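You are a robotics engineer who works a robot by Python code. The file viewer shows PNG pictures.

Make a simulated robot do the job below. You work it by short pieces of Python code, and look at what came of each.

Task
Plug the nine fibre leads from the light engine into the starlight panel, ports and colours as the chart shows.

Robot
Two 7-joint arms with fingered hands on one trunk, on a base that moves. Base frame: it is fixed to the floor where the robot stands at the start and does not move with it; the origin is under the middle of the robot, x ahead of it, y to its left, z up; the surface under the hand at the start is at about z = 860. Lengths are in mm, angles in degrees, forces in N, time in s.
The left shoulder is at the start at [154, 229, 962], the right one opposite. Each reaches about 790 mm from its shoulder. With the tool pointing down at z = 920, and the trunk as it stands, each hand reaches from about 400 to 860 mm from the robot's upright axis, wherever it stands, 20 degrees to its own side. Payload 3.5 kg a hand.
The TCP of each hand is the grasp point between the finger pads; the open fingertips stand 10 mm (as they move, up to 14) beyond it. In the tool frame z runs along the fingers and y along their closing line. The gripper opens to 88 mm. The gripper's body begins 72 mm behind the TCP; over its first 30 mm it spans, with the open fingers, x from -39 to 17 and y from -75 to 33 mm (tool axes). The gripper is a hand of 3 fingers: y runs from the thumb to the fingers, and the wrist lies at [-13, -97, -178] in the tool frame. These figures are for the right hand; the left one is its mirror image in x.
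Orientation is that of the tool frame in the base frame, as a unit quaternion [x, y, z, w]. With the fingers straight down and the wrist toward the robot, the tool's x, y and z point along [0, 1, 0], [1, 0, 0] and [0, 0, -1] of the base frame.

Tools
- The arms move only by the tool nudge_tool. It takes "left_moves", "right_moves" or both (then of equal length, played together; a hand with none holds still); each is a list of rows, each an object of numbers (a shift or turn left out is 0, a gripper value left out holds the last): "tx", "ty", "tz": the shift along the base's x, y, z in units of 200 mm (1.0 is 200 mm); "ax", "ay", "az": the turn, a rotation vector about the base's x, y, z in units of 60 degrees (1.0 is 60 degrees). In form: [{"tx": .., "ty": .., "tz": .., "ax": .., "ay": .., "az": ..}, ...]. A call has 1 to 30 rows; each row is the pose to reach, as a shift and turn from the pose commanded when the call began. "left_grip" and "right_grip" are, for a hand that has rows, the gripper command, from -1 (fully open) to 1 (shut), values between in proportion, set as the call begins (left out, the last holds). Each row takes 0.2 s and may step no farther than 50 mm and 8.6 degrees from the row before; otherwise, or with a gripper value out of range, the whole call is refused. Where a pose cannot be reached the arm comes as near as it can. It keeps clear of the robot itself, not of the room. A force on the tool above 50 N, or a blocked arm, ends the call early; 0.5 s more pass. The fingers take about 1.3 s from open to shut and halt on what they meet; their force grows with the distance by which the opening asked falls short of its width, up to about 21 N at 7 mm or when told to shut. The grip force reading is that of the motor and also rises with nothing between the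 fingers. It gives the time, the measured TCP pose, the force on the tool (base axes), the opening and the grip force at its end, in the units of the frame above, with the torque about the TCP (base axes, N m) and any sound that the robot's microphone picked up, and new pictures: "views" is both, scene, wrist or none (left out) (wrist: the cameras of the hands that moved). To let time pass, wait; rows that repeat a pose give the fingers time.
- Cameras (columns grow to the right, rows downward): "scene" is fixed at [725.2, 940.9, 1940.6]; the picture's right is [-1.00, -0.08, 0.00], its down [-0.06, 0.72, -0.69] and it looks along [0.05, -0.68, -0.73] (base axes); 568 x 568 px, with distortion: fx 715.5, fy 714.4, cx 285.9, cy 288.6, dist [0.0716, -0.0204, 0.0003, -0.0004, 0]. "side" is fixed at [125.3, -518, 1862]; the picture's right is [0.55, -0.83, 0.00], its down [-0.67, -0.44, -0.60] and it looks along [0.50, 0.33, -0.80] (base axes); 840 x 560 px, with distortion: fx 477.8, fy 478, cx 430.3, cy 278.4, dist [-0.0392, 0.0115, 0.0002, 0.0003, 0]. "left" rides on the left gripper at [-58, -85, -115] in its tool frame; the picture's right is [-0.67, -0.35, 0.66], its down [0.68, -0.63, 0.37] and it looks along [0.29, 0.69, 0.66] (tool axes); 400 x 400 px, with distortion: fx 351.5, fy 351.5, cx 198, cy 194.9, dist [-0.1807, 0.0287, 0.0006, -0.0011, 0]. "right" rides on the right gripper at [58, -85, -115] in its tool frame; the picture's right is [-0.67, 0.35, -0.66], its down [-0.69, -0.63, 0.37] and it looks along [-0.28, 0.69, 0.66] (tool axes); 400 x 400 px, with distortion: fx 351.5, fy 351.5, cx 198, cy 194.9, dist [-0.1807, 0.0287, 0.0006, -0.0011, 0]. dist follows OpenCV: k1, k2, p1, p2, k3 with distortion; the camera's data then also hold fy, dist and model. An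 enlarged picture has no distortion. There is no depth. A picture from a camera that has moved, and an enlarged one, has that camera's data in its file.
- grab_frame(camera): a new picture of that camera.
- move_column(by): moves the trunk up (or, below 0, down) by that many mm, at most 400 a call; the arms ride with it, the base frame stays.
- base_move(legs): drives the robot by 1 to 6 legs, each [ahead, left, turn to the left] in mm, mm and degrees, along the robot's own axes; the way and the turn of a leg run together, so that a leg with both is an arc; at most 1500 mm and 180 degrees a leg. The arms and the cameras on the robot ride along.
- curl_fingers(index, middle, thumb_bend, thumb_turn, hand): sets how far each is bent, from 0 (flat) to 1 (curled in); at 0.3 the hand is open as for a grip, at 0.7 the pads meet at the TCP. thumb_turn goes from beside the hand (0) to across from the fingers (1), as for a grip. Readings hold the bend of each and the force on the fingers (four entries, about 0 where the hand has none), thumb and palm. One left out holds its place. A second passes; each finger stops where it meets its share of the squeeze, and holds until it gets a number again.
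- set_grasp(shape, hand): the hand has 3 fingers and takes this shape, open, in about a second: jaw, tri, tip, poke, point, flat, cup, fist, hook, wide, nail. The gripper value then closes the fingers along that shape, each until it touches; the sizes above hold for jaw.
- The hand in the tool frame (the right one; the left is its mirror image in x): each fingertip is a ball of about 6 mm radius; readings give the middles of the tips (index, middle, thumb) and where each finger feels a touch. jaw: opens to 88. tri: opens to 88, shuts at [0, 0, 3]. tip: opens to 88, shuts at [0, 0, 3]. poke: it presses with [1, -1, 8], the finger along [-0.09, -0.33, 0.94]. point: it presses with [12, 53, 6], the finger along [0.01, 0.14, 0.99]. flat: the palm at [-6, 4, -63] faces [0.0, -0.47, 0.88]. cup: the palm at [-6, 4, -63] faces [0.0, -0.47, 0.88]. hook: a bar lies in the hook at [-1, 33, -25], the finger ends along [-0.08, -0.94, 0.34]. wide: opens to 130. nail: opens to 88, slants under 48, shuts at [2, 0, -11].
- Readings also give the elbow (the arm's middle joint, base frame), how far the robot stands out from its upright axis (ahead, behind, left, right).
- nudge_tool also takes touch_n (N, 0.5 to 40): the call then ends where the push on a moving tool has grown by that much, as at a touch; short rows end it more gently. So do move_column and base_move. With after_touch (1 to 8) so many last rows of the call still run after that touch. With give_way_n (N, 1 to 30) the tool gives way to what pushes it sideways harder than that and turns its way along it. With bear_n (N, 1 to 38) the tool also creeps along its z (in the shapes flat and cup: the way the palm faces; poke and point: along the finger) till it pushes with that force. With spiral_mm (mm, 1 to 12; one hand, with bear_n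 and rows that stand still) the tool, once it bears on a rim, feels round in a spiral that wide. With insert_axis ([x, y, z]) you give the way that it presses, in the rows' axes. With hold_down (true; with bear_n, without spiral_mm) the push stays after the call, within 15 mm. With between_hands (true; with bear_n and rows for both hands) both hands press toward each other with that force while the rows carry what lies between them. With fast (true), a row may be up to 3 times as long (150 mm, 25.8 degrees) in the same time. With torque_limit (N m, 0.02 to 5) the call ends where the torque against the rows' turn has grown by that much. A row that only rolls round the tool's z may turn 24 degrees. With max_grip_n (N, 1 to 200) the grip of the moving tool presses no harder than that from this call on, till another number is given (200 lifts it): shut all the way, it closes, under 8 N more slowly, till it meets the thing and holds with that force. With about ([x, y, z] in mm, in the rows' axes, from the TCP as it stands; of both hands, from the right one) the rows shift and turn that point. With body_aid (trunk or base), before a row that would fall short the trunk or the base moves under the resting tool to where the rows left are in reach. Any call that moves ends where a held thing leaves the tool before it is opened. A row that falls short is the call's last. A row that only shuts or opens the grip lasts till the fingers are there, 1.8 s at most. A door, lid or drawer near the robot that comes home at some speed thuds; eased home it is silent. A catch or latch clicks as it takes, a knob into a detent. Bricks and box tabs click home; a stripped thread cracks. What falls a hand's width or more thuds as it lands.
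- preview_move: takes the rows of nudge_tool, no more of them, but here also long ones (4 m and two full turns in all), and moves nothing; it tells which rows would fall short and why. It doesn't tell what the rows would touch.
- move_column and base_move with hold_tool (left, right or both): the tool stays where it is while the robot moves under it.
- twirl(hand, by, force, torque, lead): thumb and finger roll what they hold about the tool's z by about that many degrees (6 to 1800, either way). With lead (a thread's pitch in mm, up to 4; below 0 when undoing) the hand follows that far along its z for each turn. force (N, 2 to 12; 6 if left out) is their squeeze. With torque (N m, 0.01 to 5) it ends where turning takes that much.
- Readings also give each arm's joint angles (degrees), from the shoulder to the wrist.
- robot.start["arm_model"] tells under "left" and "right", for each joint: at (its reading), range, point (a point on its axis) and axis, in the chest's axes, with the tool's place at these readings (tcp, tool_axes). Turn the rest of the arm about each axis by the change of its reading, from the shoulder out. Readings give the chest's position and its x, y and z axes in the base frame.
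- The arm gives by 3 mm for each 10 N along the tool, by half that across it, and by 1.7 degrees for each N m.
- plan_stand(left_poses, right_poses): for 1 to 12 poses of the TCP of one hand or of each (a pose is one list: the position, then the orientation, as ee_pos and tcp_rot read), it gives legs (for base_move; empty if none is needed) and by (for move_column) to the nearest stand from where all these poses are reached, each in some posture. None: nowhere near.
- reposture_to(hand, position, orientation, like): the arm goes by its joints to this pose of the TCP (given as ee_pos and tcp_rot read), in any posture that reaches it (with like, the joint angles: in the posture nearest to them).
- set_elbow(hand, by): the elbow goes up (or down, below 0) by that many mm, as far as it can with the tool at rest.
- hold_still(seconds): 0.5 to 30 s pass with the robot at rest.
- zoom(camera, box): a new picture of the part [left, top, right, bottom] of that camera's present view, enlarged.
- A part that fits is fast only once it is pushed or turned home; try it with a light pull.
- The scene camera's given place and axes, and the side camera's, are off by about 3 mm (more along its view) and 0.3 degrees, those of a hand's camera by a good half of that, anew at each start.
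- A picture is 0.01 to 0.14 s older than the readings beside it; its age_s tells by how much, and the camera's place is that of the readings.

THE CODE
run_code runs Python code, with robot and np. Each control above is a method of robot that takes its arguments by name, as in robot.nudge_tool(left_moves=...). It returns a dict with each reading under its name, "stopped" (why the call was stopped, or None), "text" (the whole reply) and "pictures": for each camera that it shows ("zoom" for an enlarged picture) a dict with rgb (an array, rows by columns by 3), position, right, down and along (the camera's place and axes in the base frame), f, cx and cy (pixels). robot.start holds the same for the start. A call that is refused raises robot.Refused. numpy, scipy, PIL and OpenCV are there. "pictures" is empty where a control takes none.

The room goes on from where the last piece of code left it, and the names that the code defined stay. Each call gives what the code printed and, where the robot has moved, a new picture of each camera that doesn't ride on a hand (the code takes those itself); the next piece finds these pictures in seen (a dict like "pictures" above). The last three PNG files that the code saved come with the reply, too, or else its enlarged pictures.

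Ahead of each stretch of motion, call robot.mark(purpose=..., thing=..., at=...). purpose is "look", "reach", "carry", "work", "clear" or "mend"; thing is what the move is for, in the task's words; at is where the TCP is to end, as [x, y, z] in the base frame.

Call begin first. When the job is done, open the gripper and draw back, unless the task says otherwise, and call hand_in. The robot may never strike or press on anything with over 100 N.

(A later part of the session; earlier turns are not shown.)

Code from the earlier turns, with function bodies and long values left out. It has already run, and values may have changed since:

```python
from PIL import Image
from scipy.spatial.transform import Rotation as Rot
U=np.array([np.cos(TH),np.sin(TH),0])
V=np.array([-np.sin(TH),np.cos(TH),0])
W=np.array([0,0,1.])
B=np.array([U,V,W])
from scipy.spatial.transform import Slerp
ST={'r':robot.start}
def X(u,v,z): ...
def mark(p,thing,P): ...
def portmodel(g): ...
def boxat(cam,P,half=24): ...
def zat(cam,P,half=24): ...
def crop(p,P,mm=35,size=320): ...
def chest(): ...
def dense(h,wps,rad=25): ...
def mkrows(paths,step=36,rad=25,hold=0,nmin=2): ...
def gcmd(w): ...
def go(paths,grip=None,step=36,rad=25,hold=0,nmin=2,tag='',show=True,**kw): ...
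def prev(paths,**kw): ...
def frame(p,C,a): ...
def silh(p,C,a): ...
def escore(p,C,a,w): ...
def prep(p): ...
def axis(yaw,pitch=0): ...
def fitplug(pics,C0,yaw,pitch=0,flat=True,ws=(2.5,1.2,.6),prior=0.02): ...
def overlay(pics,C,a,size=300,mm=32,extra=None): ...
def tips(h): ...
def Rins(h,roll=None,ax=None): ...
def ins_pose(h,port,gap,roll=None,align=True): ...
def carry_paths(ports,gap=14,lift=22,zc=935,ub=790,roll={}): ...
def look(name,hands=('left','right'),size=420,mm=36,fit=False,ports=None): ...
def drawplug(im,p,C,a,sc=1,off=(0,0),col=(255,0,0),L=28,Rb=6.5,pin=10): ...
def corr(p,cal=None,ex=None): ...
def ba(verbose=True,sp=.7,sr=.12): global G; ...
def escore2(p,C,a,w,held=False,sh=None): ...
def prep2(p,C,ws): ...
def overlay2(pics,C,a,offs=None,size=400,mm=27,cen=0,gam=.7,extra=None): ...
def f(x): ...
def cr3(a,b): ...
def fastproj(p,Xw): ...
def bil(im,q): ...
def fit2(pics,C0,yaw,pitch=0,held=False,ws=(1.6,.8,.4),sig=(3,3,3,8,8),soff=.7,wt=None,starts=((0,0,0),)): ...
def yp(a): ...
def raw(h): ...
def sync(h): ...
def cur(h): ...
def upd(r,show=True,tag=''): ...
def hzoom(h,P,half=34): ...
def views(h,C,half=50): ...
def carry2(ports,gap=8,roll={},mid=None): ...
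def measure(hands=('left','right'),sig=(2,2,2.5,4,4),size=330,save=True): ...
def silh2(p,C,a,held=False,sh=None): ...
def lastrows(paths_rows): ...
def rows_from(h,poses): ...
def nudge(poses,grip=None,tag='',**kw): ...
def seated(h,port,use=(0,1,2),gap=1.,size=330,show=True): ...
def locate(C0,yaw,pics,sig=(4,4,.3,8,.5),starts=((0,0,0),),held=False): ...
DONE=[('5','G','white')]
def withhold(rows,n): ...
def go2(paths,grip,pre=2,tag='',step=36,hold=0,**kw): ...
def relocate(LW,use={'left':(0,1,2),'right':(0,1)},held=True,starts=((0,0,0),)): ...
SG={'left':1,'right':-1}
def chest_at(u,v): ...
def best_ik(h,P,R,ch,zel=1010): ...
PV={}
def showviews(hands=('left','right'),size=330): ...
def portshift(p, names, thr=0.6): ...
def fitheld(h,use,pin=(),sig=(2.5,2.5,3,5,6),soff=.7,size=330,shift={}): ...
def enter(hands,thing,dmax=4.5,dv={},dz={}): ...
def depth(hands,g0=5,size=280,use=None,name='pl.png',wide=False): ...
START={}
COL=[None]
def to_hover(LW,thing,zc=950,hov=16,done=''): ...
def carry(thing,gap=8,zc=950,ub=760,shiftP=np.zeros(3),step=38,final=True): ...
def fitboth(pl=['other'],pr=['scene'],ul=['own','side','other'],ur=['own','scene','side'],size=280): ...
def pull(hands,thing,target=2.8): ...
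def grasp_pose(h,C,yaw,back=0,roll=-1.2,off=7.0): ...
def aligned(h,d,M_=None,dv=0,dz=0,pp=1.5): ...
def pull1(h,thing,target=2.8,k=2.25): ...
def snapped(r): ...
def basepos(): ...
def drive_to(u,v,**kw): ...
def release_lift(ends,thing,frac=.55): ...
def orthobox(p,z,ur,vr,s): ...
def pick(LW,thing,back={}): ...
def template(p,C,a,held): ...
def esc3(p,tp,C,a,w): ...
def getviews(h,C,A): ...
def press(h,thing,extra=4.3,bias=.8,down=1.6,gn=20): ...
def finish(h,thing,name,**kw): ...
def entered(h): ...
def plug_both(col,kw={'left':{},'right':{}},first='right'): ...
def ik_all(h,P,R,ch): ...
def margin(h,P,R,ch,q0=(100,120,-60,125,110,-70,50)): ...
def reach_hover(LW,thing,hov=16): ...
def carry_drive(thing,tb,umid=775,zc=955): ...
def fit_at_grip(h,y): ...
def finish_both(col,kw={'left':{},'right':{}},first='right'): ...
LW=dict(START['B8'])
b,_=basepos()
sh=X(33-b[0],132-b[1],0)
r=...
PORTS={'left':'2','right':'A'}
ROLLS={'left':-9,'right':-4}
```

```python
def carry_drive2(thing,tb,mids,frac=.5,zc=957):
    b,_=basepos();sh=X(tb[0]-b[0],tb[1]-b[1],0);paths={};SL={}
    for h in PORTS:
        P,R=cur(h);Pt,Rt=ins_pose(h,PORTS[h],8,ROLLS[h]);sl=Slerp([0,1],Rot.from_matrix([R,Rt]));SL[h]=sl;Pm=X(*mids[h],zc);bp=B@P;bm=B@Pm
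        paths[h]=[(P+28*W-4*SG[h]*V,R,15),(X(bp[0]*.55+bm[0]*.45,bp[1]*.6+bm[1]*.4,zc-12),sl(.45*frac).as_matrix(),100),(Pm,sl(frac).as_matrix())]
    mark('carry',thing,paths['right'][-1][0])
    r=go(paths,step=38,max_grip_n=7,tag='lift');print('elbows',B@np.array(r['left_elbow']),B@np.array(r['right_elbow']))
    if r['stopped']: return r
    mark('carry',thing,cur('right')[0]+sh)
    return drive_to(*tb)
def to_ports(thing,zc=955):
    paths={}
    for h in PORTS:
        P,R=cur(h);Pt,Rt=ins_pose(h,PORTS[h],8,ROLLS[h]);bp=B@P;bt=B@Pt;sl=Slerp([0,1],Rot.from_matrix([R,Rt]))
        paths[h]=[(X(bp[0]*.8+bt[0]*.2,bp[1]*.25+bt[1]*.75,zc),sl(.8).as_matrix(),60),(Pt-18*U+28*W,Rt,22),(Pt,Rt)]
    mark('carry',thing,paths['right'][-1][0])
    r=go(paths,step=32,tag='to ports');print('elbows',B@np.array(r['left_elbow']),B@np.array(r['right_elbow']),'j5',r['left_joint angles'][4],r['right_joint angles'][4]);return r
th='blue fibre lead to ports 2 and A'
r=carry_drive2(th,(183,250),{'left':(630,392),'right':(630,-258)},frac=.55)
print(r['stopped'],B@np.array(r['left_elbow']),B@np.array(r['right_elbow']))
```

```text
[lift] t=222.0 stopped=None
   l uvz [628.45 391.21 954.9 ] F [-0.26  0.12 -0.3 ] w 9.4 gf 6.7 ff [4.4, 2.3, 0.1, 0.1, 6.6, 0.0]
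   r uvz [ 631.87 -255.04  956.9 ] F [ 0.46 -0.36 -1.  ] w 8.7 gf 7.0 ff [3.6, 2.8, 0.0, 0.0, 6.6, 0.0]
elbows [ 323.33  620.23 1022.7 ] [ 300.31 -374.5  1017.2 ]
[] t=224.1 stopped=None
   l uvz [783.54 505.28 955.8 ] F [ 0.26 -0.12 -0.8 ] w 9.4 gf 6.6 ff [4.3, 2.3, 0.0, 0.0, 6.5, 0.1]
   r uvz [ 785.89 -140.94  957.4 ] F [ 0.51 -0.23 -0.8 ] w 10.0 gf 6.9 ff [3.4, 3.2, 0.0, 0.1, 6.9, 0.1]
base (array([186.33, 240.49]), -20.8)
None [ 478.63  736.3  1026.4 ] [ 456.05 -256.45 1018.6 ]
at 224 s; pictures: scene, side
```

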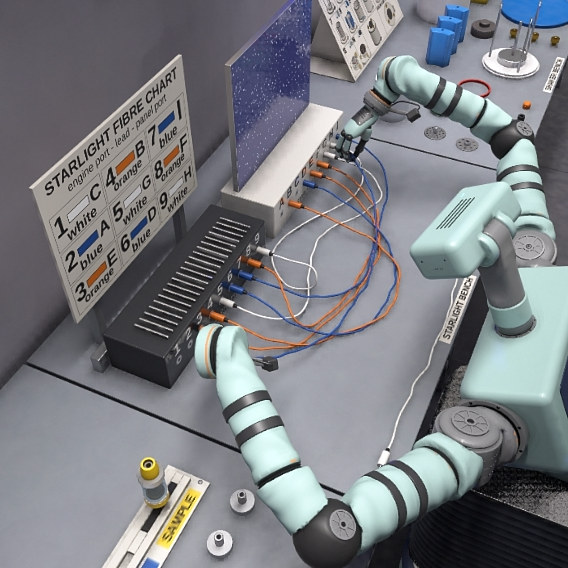

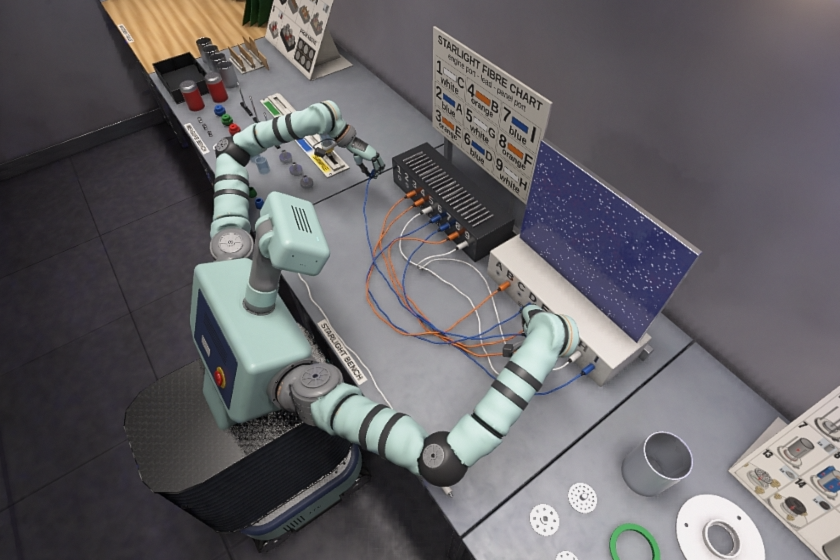

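```python
r=to_ports(th)
showviews(size=200); fitboth(pl=[],pr=[],ul=['own','side'],ur=['own','scene','side','other'],size=300)
```

```text
[to ports] t=227.3 stopped=None
   l uvz [832.06 457.11 907.7 ] F [0.02 1.08 0.2 ] w 9.4 gf 7.2 ff [4.6, 1.9, 0.0, 0.0, 6.4, 0.0]
   r uvz [836.18  55.36 908.  ] F [-0.12 -0.26  0.4 ] w 10.1 gf 7.2 ff [3.3, 3.3, 0.1, 0.1, 6.7, 0.0]
elbows [569.56 677.5  975.4 ] [ 589.97 -163.73  981.6 ] j5 158.8 156.9
left predicted tip-port [-6.77  1.71 -1.17] [-0.   0.1]
right predicted tip-port [-5.69  1.26 -0.29] [-0.1  0.1]
left tip-port [-6.91  1.24 -2.38] yaw,pitch -0.4 0.9 inhand [ 6.36 -1.43  5.89] [ 1.   -0.03  0.09] off [0.5 0.3]
right tip-port [-6.    2.5   0.03] yaw,pitch 3.0 1.9 inhand [-4.9  -1.72  4.26] [-1.   -0.05  0.07] off [0.6 1.5 0.8 0.2]
at 227 s; pictures: scene, side, pl.png
```

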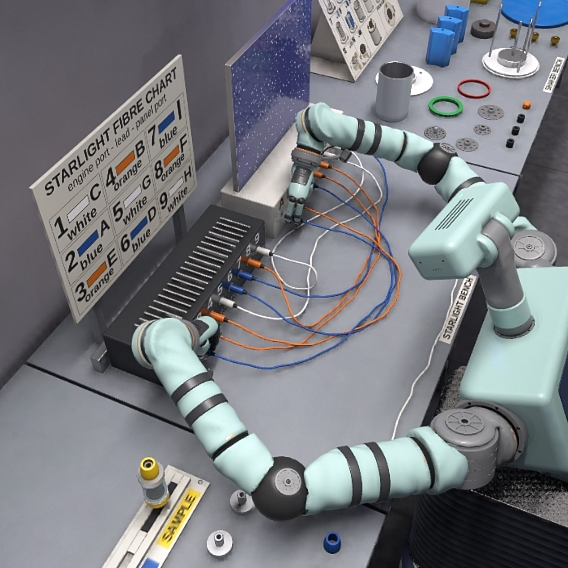

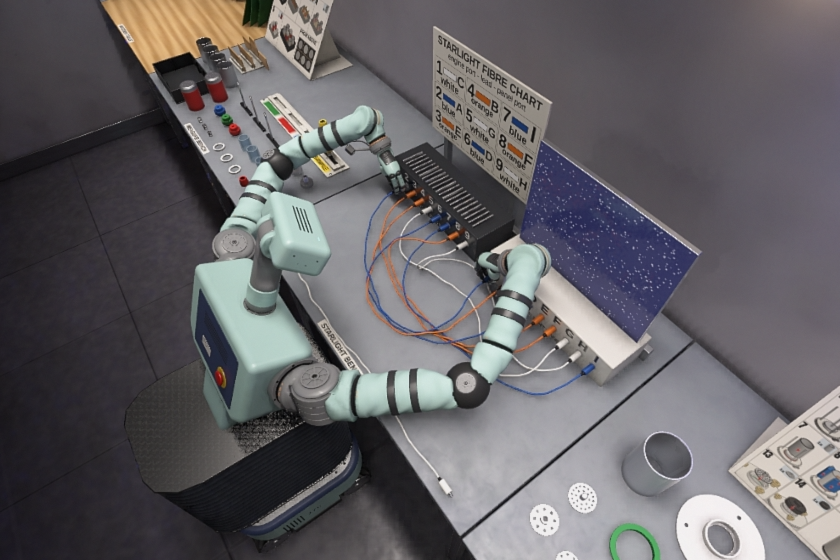

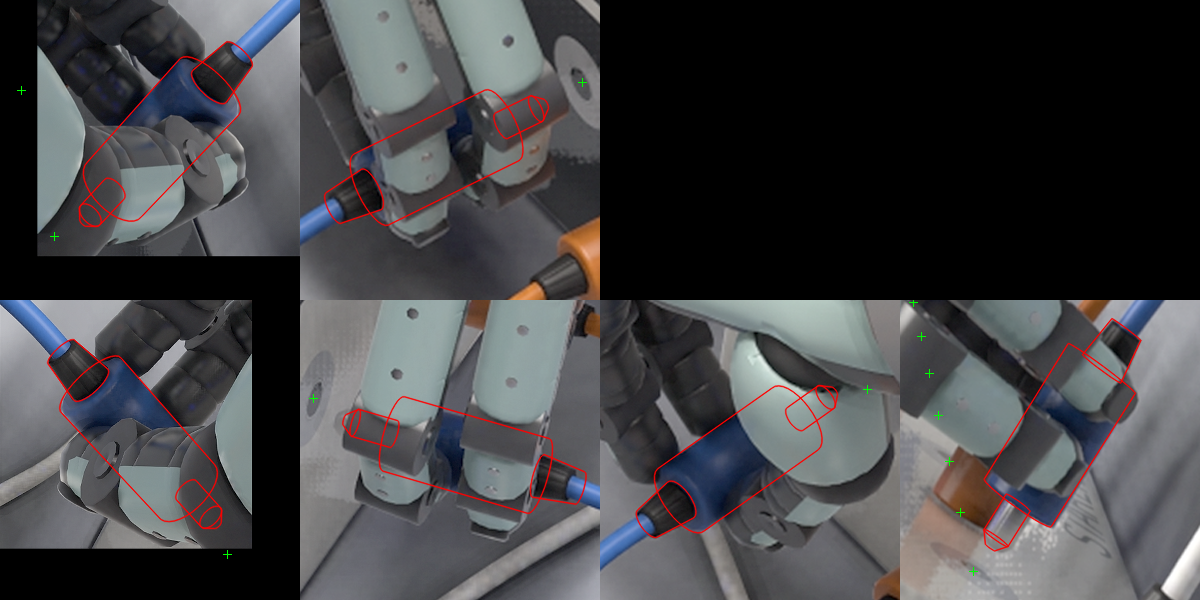

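```python
print(PV['left'].keys())
fitboth(pl=['other'],pr=['other'],ul=['own','side','other'],ur=['own','scene','side','other'],size=330)
```

```text
dict_keys(['own', 'scene', 'side', 'other'])
left tip-port [-6.61  1.33 -1.76] yaw,pitch 0.0 1.8 inhand [ 6.69 -1.32  5.71] [ 1.   -0.03  0.08] off [0.2 0.6 0.5]
right tip-port [-6.07  2.73 -0.36] yaw,pitch 3.3 1.3 inhand [-4.83 -1.64  4.38] [-1.   -0.05  0.08] off [0.7 1.5 0.8 0.2]
at 227 s; pictures: pl.png
```

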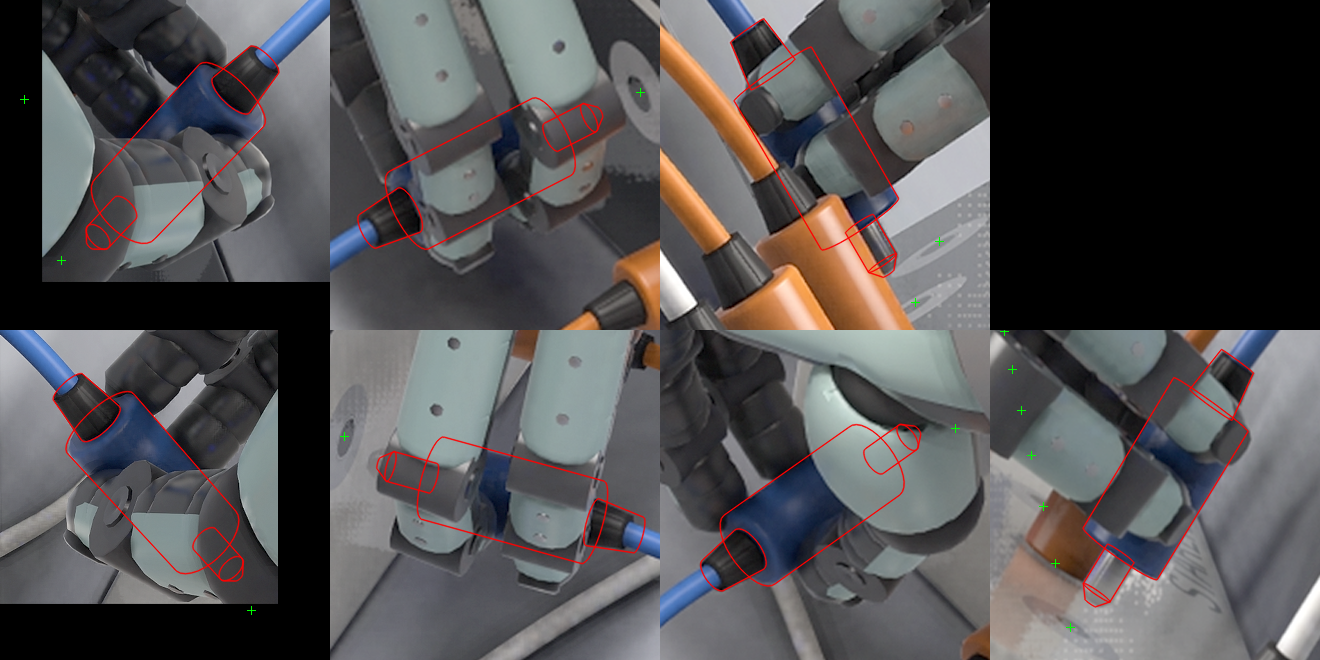

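```python
ims=[]
for use,pin in [(['own','side'],[]),(['own','scene'],[]),(['scene','side'],[]),(['own','side','other'],['other']),(['own','scene','side','other'],['other'])]:
    print(use);ims.append(fitheld('right',use,pin=pin,size=300))
Image.fromarray(np.vstack(ims[:3])[:,:600]).save('pl.png')
```

```text
['own', 'side']
right tip-port [-5.38  2.4   0.08] yaw,pitch 2.7 2.2 inhand [-5.51 -1.8   4.41] [-1.   -0.06  0.07] off [0.2 0.7]
['own', 'scene']
right tip-port [-6.61  2.74 -1.67] yaw,pitch 4.1 -0.5 inhand [-4.22 -1.93  4.89] [-0.99 -0.04  0.12] off [1.1 1.2]
['scene', 'side']
right tip-port [-6.95  3.42 -0.84] yaw,pitch 4.1 -0.1 inhand [-4.02 -1.16  4.24] [-0.99 -0.04  0.11] off [1.2 1.1]
['own', 'side', 'other']
right tip-port [-5.61  2.73 -0.16] yaw,pitch 3.2 1.4 inhand [-5.31 -1.61  4.29] [-1.   -0.05  0.08] off [0.3 0.5 0.3]
['own', 'scene', 'side', 'other']
right tip-port [-6.07  2.73 -0.36] yaw,pitch 3.3 1.3 inhand [-4.83 -1.64  4.38] [-1.   -0.05  0.08] off [0.7 1.5 0.8 0.2]
at 227 s; pictures: pl.png
```

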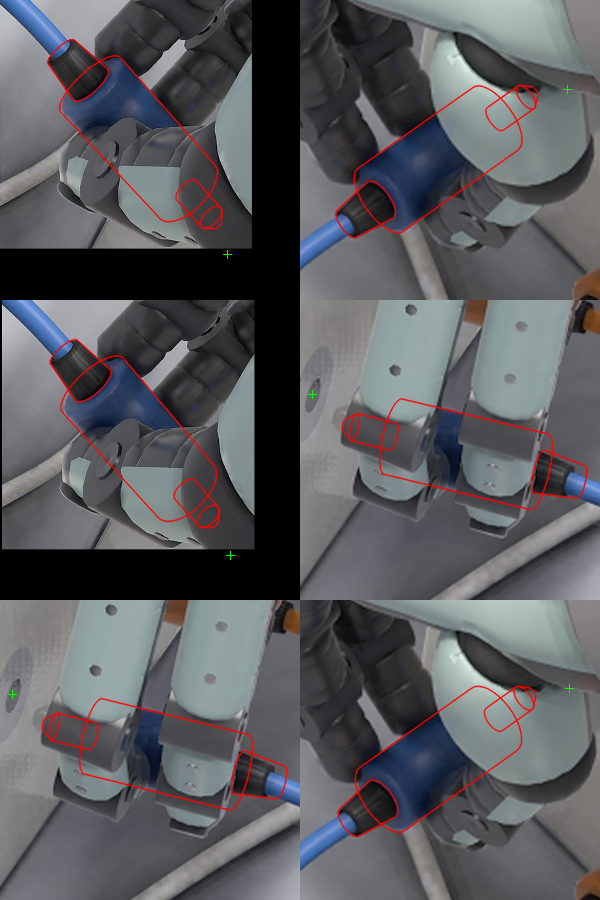

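```python
_=fitheld('right',['own','side','other'],pin=['other'])
USE={'left':['own','side','other'],'right':['own','side','other']}
ok=plug_both('blue',kw={'left':{'gn':18},'right':{'gn':18}});print(ok)
```

```text
right tip-port [-5.61  2.73 -0.16] yaw,pitch 3.2 1.4 inhand [-5.31 -1.61  4.29] [-1.   -0.05  0.08] off [0.3 0.5 0.3]
[enter] t=229.1 stopped=None
   l uvz [842.5  456.31 908.9 ] F [-3.65  1.2  -0.4 ] w 9.3 gf 10.1 ff [6.9, 2.6, 0.0, 0.0, 9.7, 0.0]
   r uvz [844.8   52.28 909.8 ] F [-3.38 -0.09  0.5 ] w 8.4 gf 9.6 ff [5.1, 3.5, 0.0, 0.0, 8.9, 0.1]
    meanF left [-3.66  0.11 -0.06]
    meanF right [-2.78 -0.13  0.03]
left 2 shoulder [-6.5   0.26 -0.69] rear [-34.47  -1.1   -0.98] yaw,pitch 2.8 0.6 [0.7 0.6 0.8]
right A shoulder [-6.77 -0.01 -0.45] rear [-34.74   0.78  -1.21] yaw,pitch -1.6 1.6 [0.2 0.3 0.4]
[press] t=230.9 stopped=None
   r uvz [854.03  51.89 909.7 ] F [-9.85  0.38  0.1 ] w 6.9 gf 17.9 ff [10.6, 7.1, 0.0, 0.0, 16.2, 0.1]
    meanF right [-9.36  0.77  0.6 ]
     heard snap
    tips [[6.9, 10.2, 3.1], [-8.8, 8.7, 3.3], [0.8, -11.1, 3.4]]
[pull] t=232.0 stopped=None
   r uvz [851.45  53.06 910.4 ] F [ 0.72  1.23 -1.7 ] w 7.3 gf 12.1 ff [6.6, 5.5, 0.1, 0.1, 11.5, 0.0]
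    meanF right [ 1.28  0.22 -1.08]
right A shoulder [ 0.91 -0.01 -0.89] rear [-27.09  -0.25  -1.27] yaw,pitch 0.5 0.8 [0.4 0.3 0.4]
left 2 shoulder [-5.74  0.18 -1.02] rear [-33.72  -0.49  -1.78] yaw,pitch 1.4 1.6 [0.6 0.2 0.3]
[press] t=233.9 stopped=None
   l uvz [849.6  455.02 909.9 ] F [-14.6  -1.5   0.9] w 7.0 gf 18.1 ff [13.4, 7.4, 0.1, 0.0, 17.6, 0.1]
    meanF left [-12.54  -1.38   0.7 ]
     heard snap
    tips [[-1.1, 9.8, 3.5], [8.7, 9.6, 3.3], [-1.1, -11.4, 2.4]]
[pull] t=234.9 stopped=None
   l uvz [845.9  455.77 909.8 ] F [ 1.9   1.78 -0.1 ] w 7.2 gf 11.8 ff [7.3, 4.1, 0.1, 0.1, 13.7, 0.1]
    meanF left [ 1.8   2.45 -0.17]
left 2 shoulder [-0.14  0.18 -0.97] rear [-28.13   0.95  -1.39] yaw,pitch -1.6 0.9 [0.4 0.6 0.4]
True
at 235 s; pictures: scene, side, p1.png, pe.png, p2.png
```

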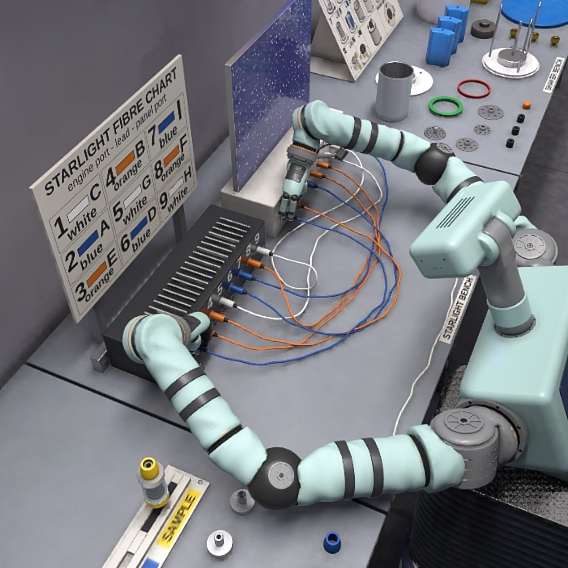

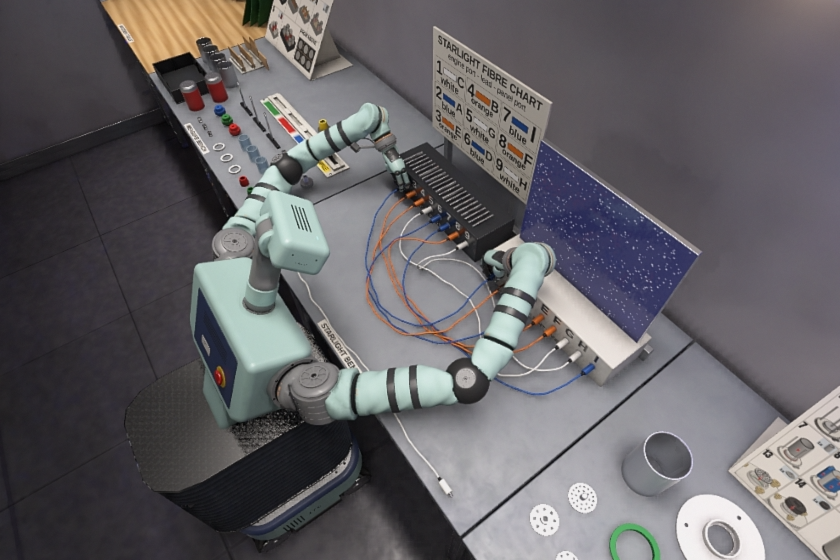

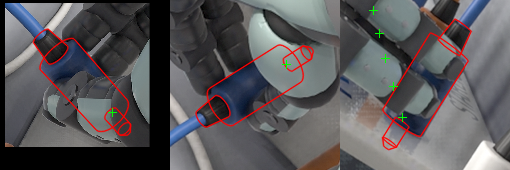

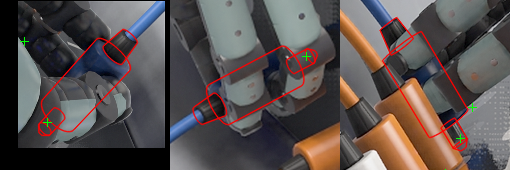

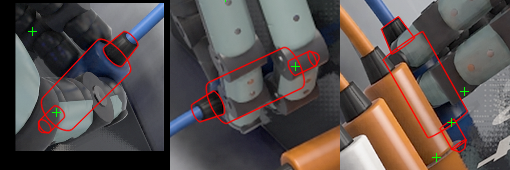

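```python
print({h:(B@np.array(ST['r'][h+'_mean force'])) for h in PORTS})
DONE.append(('2','A','blue'))
LW={h:(START['W9'][h][0].copy(),START['W9'][h][1]) for h in ('left','right')}
for (u,v) in [(0,130),(-10,128),(-20,125)]:
    ch=chest_at(u,v)
    for h,(C,y) in LW.items():
        e,q=margin(h,*grasp_pose(h,C,y-2.5*SG[h]),ch);print((u,v),h,round(e,1),np.round(q))
r=release_lift({'left':(722,530,962),'right':(722,-85,962)},'blue fibre lead 2-A',frac=.85)
print('elbows',B@np.array(r['left_elbow']),B@np.array(r['right_elbow']),r['left_joint angles'],r['right_joint angles'])
```

```text
{'left': array([ 1.8 ,  2.45, -0.17]), 'right': array([ 2.17, -0.56, -0.1 ])}
(0, 130) left 0.0 [100. 131. -62. 138. 109. -68.  56.]
(0, 130) right 0.0 [117. 131. -79. 136. 108. -74.  54.]
(-10, 128) left 0.0 [103. 128. -65. 136. 108. -70.  57.]
(-10, 128) right 0.0 [107. 130. -71. 134. 108. -70.  53.]
(-20, 125) left 0.0 [103. 126. -66. 134. 107. -70.  57.]
(-20, 125) right 0.0 [105. 128. -69. 133. 107. -70.  55.]
[release] t=239.6 stopped=None
   l uvz [720.45 527.3  963.4 ] F [ 0.04  0.76 -1.  ] w 20.9 gf 0.0 ff [0.0, 0.0, 0.0, 0.1, 0.1, 0.0]
   r uvz [722.73 -85.32 960.4 ] F [ 1.15 -0.21 -0.1 ] w 22.0 gf 0.1 ff [0.1, 0.1, 0.1, 0.1, 0.0, 0.1]
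elbows [ 438.75  749.06 1034.9 ] [ 403.29 -265.8  1039.9 ] [108.5, 101.5, -48.1, 120.9, 122.0, -96.2, 65.7] [113.2, 107.1, -57.2, 117.2, 122.4, -90.3, 53.2]
at 240 s; pictures: scene, side
```

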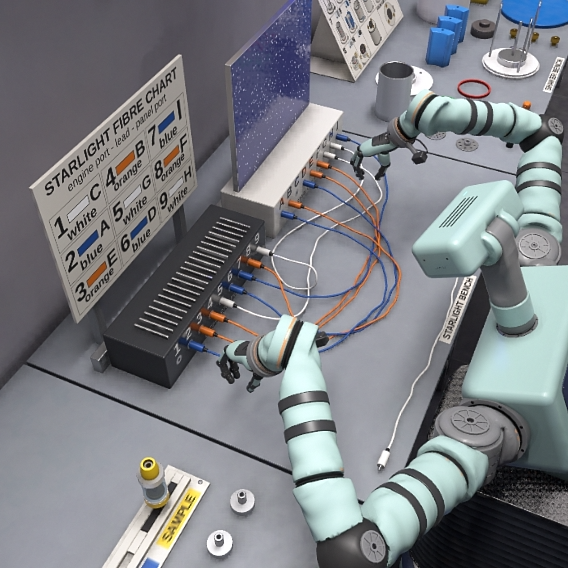

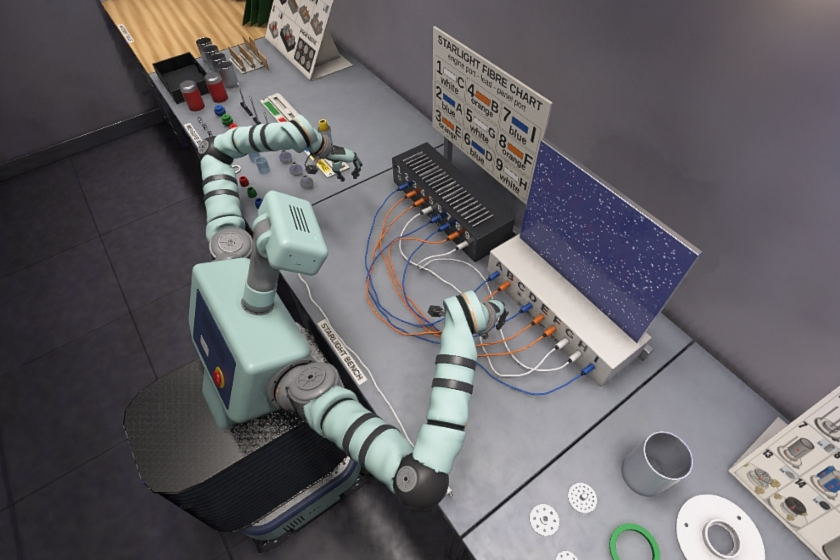

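```python
COL[0]=None
b,_=basepos();sh=X(-6-b[0],130-b[1],0)
mark('reach','last white fibre lead',cur('left')[0]+sh)
r=drive_to(-6,130);print(r['stopped'])
if not r['stopped']:
    r=reach_hover(LW,'last white fibre lead')
    relocate(LW,use={'left':(0,1),'right':(0,2)},held=True,starts=((0,0,0),))
```

```text
[] t=241.9 stopped=None
   l uvz [531.51 419.8  962.6 ] F [-0.05  0.41  0.5 ] w 20.9 gf 0.1 ff [0.0, 0.0, 0.1, 0.1, 0.0, 0.1]
   r uvz [ 534.68 -194.31  960.4 ] F [-0.62  0.52  0.4 ] w 22.0 gf 0.2 ff [0.0, 0.0, 0.0, 0.1, 0.0, 0.0]
base (array([ -2.91, 134.69]), -20.2)
None
[hover] t=243.5 stopped=None
   l uvz [467.64 501.94 886.2 ] F [-0.09 -0.03 -0.1 ] w 20.9 gf 0.0 ff [0.0, 0.0, 0.1, 0.0, 0.0, 0.0]
   r uvz [ 461.17 -265.    885.4 ] F [-0.18 -0.39 -0.2 ] w 22.0 gf 0.0 ff [0.1, 0.0, 0.1, 0.0, 0.0, 0.0]
elbows [ 113.94  641.83 1056.3 ] [  92.65 -378.4  1041.7 ] [99.2, 128.6, -59.0, 135.7, 111.1, -70.7, 57.1] [108.0, 131.3, -69.0, 133.5, 111.5, -72.1, 52.3]
left err [ 0.39 -1.42  0.72] [-0.06 -0.17 -0.2 ]
right err [-1.52  1.52  0.3 ] [-0.07  0.04  0.15]
left plug [467.77 510.83 866.98] 89.3 [0.7 0.2]
right plug [ 459.21 -271.59  867.11] -91.3 [1.4 0.9]
at 243 s; pictures: scene, side, loc.png
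```

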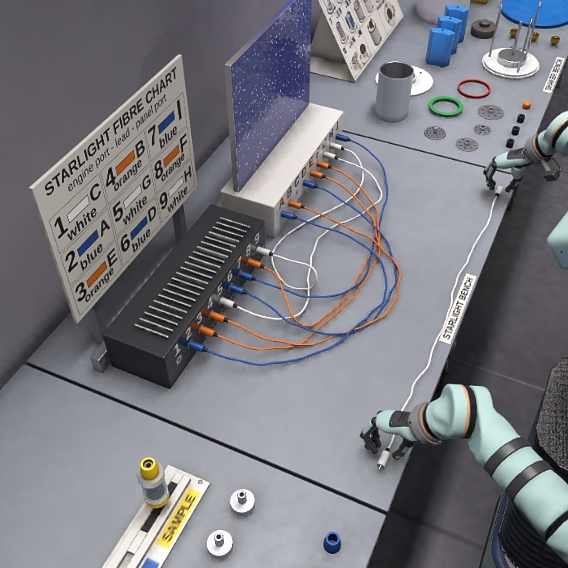

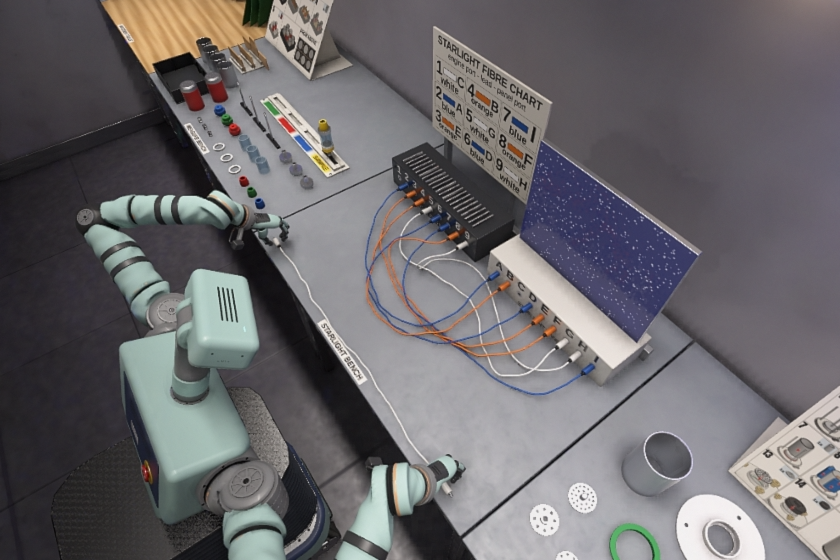

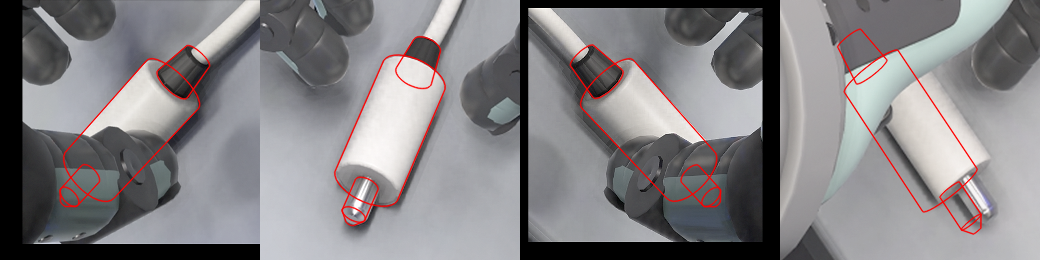

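```python
LW['right']=(X(462.5,-271.5,867),-90.)
relocate({'right':LW['right']},use={'right':(0,1,2)},held=True,starts=((0,0,0),))
```

```text
right plug [ 460.   -271.99  867.16] -91.7 [0.8 1.8 1.9]
at 243 s; pictures: loc.png
```

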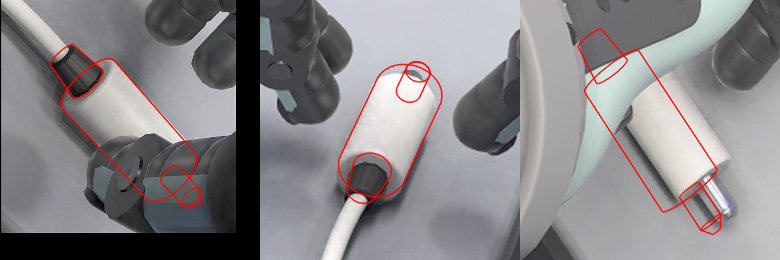

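```python
L2={'right':(X(461.8,-271.5,867),-91.)}
relocate(L2,use={'right':(0,1)},held=True,starts=((0,0,0),(0,1.5,0),(0,-1.5,0)))
C,y=L2['right'];pv=[hzoom('right',C-3*axis(y),50),zat('scene',C),zat('side',C)]
Image.fromarray(overlay2(pv,C,axis(y),None,size=380)).save('loc2.png')
```

```text
right plug [ 461.39 -272.79  867.06] -91.0 [0.9 0.9]
at 243 s; pictures: loc.png, loc2.png
```

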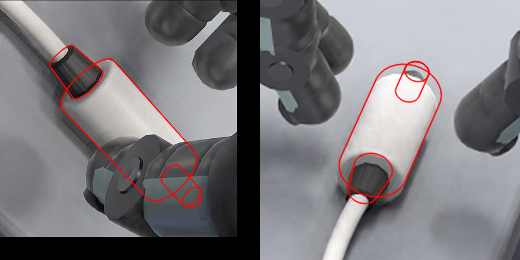

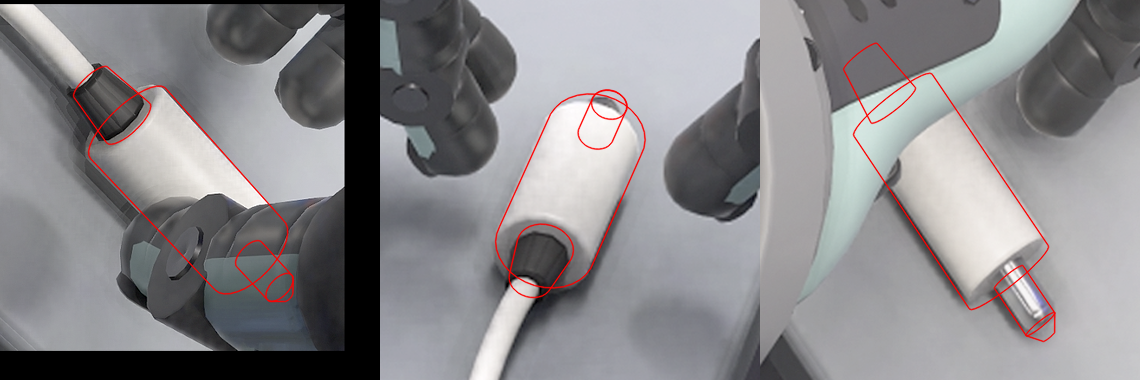

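```python
LW['right']=(X(461.3,-272.1,867),-91.)
pick(LW,'last white fibre lead')
PORTS={'left':'1','right':'C'};ROLLS={'left':-8,'right':-9}
for (u,v) in [(185,235),(200,235),(200,220),(200,250)]:
    ch=chest_at(u,v);o=[]
    for h in PORTS:
        q,e,el=best_ik(h,*ins_pose(h,PORTS[h],-14,ROLLS[h]),ch);o.append((h,round(e,1),np.round(q),np.round(el)))
    print((u,v),*o,sep='\n   ')
```

```text
[down] t=244.8 stopped=None
   l uvz [465.77 504.66 872.  ] F [-1.33  0.14  6.5 ] w 21.6 gf 0.2 ff [0.4, 0.1, 0.1, 0.0, 6.0, 0.0]
   r uvz [ 461.61 -266.75  870.6 ] F [-0.91 -0.13  1.1 ] w 22.0 gf 0.0 ff [0.2, 0.0, 0.0, 0.0, 0.1, 0.0]
left z 871.6 Fz 6.54 dz 0.7 ds 0
right z 870.6 Fz 0.16 dz -1.5 ds -0.9
[close] t=246.1 stopped=None
   l uvz [466.38 504.46 870.3 ] F [0.47 1.03 2.1 ] w 9.4 gf 8.1 ff [7.2, 2.7, 0.0, 0.0, 8.2, 0.0]
   r uvz [ 462.53 -266.09  871.1 ] F [ 0.58 -0.42  5.2 ] w 9.3 gf 8.0 ff [9.8, 2.3, 0.0, 0.0, 7.7, 0.1]
    meanF left [0.78 0.85 4.08]
    meanF right [ 1.85 -0.39  5.97]
left in hand (array([ 5.01, -1.12,  4.88]), array([ 0.99, -0.03,  0.1 ])) z 871.3 [[-4.7, 9.8, 4.1], [8.8, 10.5, 3.8], [0.2, -11.9, 2.2]]
right in hand (array([-5.98, -1.99,  4.88]), array([-0.99, -0.05,  0.1 ])) z 871.1 [[5.5, 8.9, 3.9], [-10.4, 9.1, 3.5], [0.0, -12.5, 2.6]]
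(185, 235)
   ('left', np.float64(0.0), array([ 106.,   68.,  -54.,   58.,  163., -110.,  -36.]), array([582., 655., 981.]))
   ('right', np.float64(0.0), array([ 105.,   66.,  -51.,   56.,  163., -113.,  -36.]), array([ 585., -181.,  976.]))
(200, 235)
   ('left', np.float64(0.0), array([ 104.,   72.,  -53.,   64.,  163., -108.,  -35.]), array([584., 670., 980.]))
   ('right', np.float64(0.0), array([ 103.,   70.,  -50.,   62.,  163., -110.,  -35.]), array([ 588., -196.,  974.]))
(200, 220)
   ('left', np.float64(0.0), array([ 102.,   71.,  -49.,   62.,  163., -112.,  -34.]), array([584., 656., 974.]))
   ('right', np.float64(0.0), array([ 105.,   70.,  -54.,   64.,  163., -106.,  -36.]), array([ 588., -209.,  979.]))
(200, 250)
   ('left', np.float64(0.0), array([ 106.,   72.,  -57.,   66.,  163., -104.,  -36.]), array([585., 683., 986.]))
   ('right', np.float64(0.0), array([ 101.,   69.,  -46.,   60.,  163., -114.,  -34.]), array([ 587., -182.,  969.]))
at 246 s; pictures: scene, side, grip.png
```

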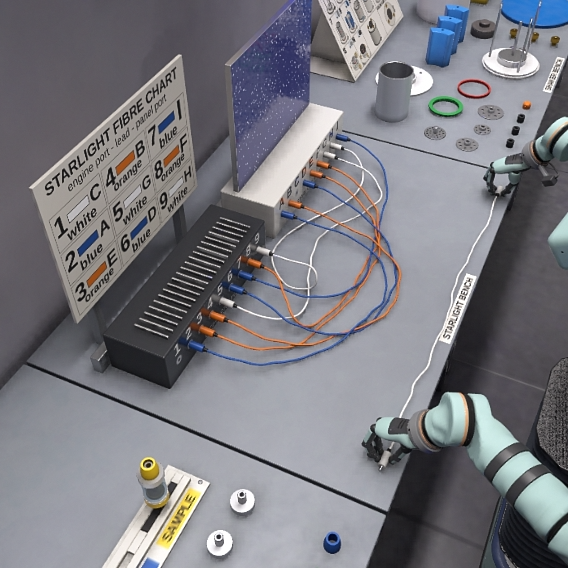

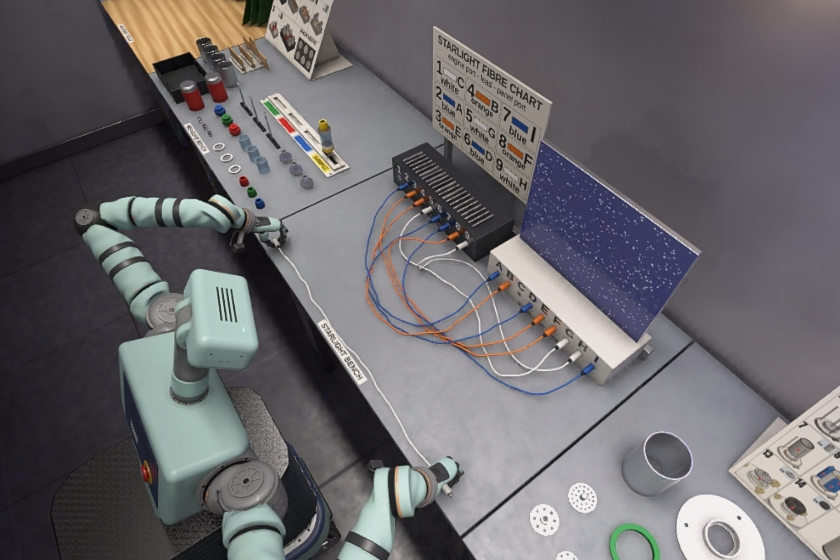

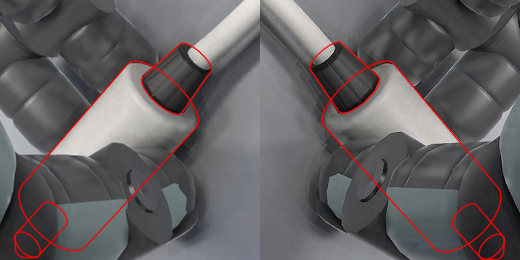

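```python
th='white fibre lead to ports 1 and C'
r=carry_drive2(th,(194,240),{'left':(592,425),'right':(592,-245)},frac=.55)
print(r['stopped'],B@np.array(r['left_elbow']),B@np.array(r['right_elbow']))
if not r['stopped'] and min(r['left_grip_width'],r['right_grip_width'])>6:
    r=to_ports(th)
    showviews(size=300)
```

```text
[lift] t=248.7 stopped=None
   l uvz [590.16 423.13 955.8 ] F [ 0.81  0.41 -0.1 ] w 8.0 gf 6.9 ff [4.7, 2.5, 0.0, 0.0, 7.0, 0.0]
   r uvz [ 591.73 -244.73  956.2 ] F [-0.29  0.21 -0.3 ] w 6.4 gf 6.4 ff [4.4, 2.2, 0.1, 0.1, 6.6, 0.0]
elbows [ 278.61  635.66 1022.4 ] [ 248.44 -371.67 1032.9 ]
[] t=251.0 stopped=None
   l uvz [784.46 528.25 956.5 ] F [ 0.19  0.07 -0.8 ] w 8.0 gf 6.6 ff [4.6, 2.5, 0.1, 0.0, 7.0, 0.0]
   r uvz [ 789.17 -138.86  958.6 ] F [ 0.39 -0.18  0.8 ] w 6.6 gf 7.0 ff [4.2, 2.7, 0.0, 0.1, 6.8, 0.0]
base (array([191.07, 238.1 ]), -20.7)
None [ 471.18  739.39 1022.3 ] [ 442.73 -267.08 1032.7 ]
[to ports] t=253.4 stopped=None
   l uvz [832.68 496.31 908.5 ] F [-0.64  0.29 -0.5 ] w 8.0 gf 6.6 ff [4.6, 2.6, 0.0, 0.0, 7.2, 0.0]
   r uvz [833.44 -24.76 910.2 ] F [-0.47 -0.17 -0.1 ] w 6.7 gf 7.5 ff [4.1, 2.4, 0.1, 0.0, 6.9, 0.0]
elbows [562.36 685.06 978.6 ] [ 563.92 -208.58  972.7 ] j5 162.0 162.9
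left predicted tip-port [-6.97  0.02 -1.19] [0.1 0. ]
right predicted tip-port [-8.22  1.52 -0.72] [-0.1 -0.1]
at 253 s; pictures: scene, side, pl.png
```

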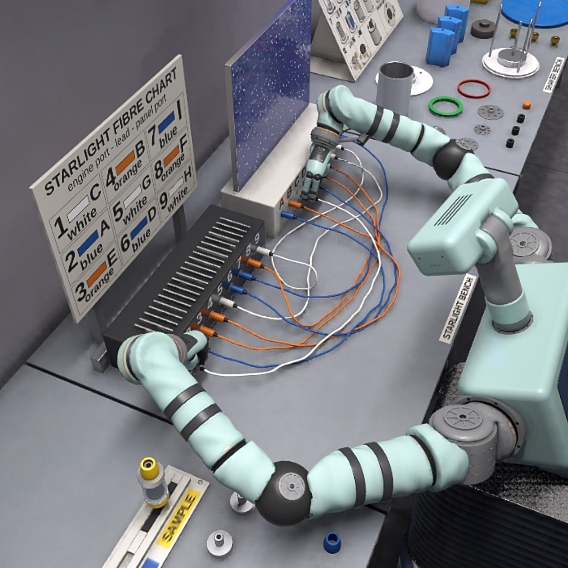

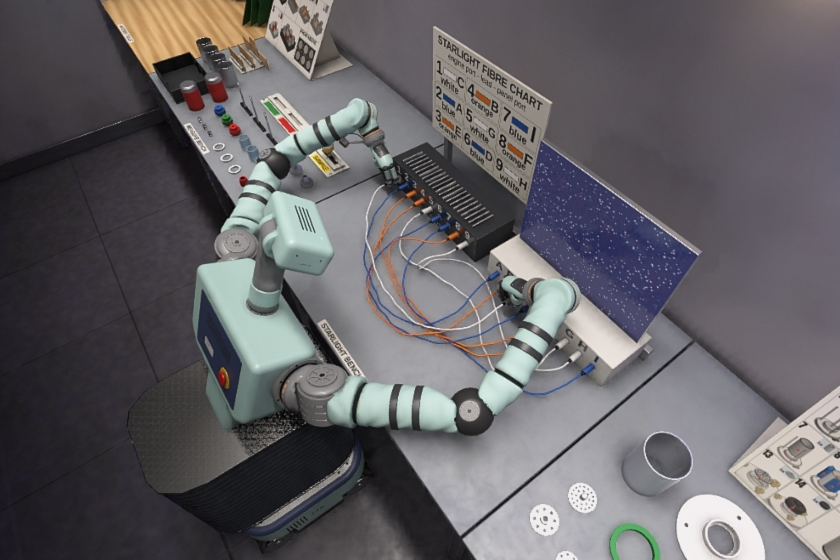

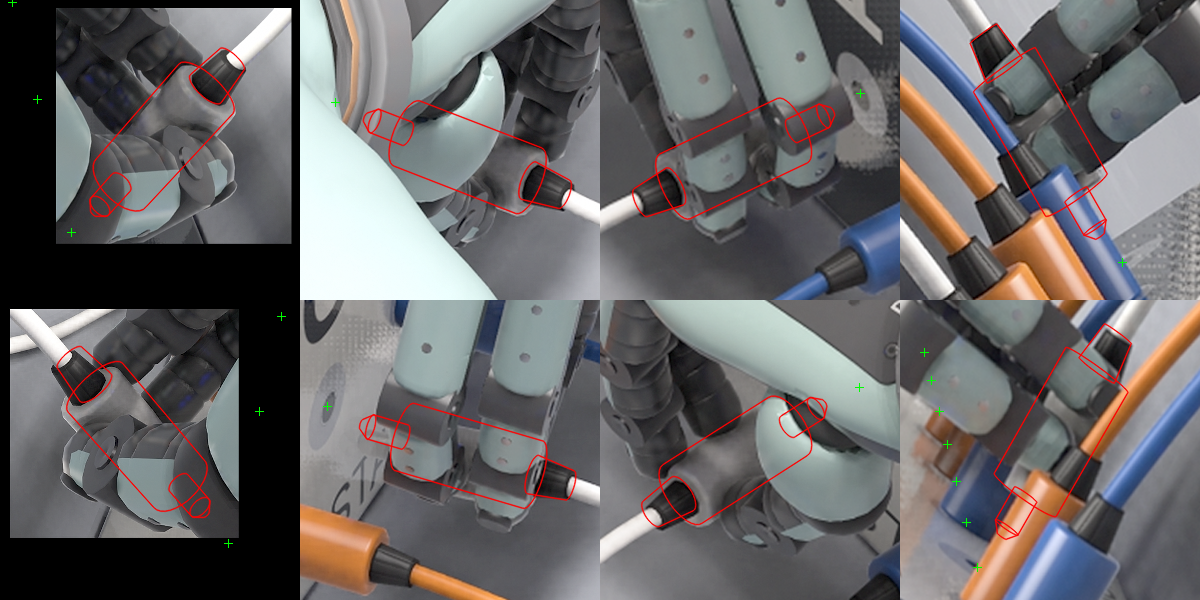

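```python
print(ST['r']['left_fingertips'],ST['r']['right_fingertips'])
a=fitheld('left',['own','scene','side'],size=300)
a2=fitheld('left',['own','scene','side','other'],size=300)
b=fitheld('right',['own','scene','side'],pin=['scene'],size=300)
b2=fitheld('right',['own','scene','side','other'],pin=['scene'],size=300)
Image.fromarray(np.vstack([a,a2,b,b2])).save('pl.png')
```

```text
[[-5.3, 9.3, 3.6], [9.1, 8.6, 3.1], [-0.4, -11.5, 1.5]] [[5.5, 8.9, 3.9], [-9.0, 8.2, 3.1], [0.3, -12.5, 3.1]]
left tip-port [-7.39 -0.13 -3.21] yaw,pitch -0.7 -2.0 inhand [ 4.47 -1.41  6.  ] [ 0.99 -0.03  0.14] off [0.4 0.4 0.2]
left tip-port [-7.47 -0.29 -3.19] yaw,pitch -0.9 -2.1 inhand [ 4.41 -1.34  5.92] [ 0.99 -0.02  0.14] off [0.5 0.3 0.1 0.5]
right tip-port [-8.15  0.1  -2.63] yaw,pitch -0.6 -1.5 inhand [-5.87 -3.41  5.97] [-0.99 -0.06  0.13] off [0.4 0.3 0.4]
right tip-port [-8.01  0.49 -3.37] yaw,pitch -0.1 -2.2 inhand [-5.97 -3.33  6.45] [-0.99 -0.06  0.14] off [0.5 0.1 0.5 0.3]
at 253 s; pictures: pl.png
```

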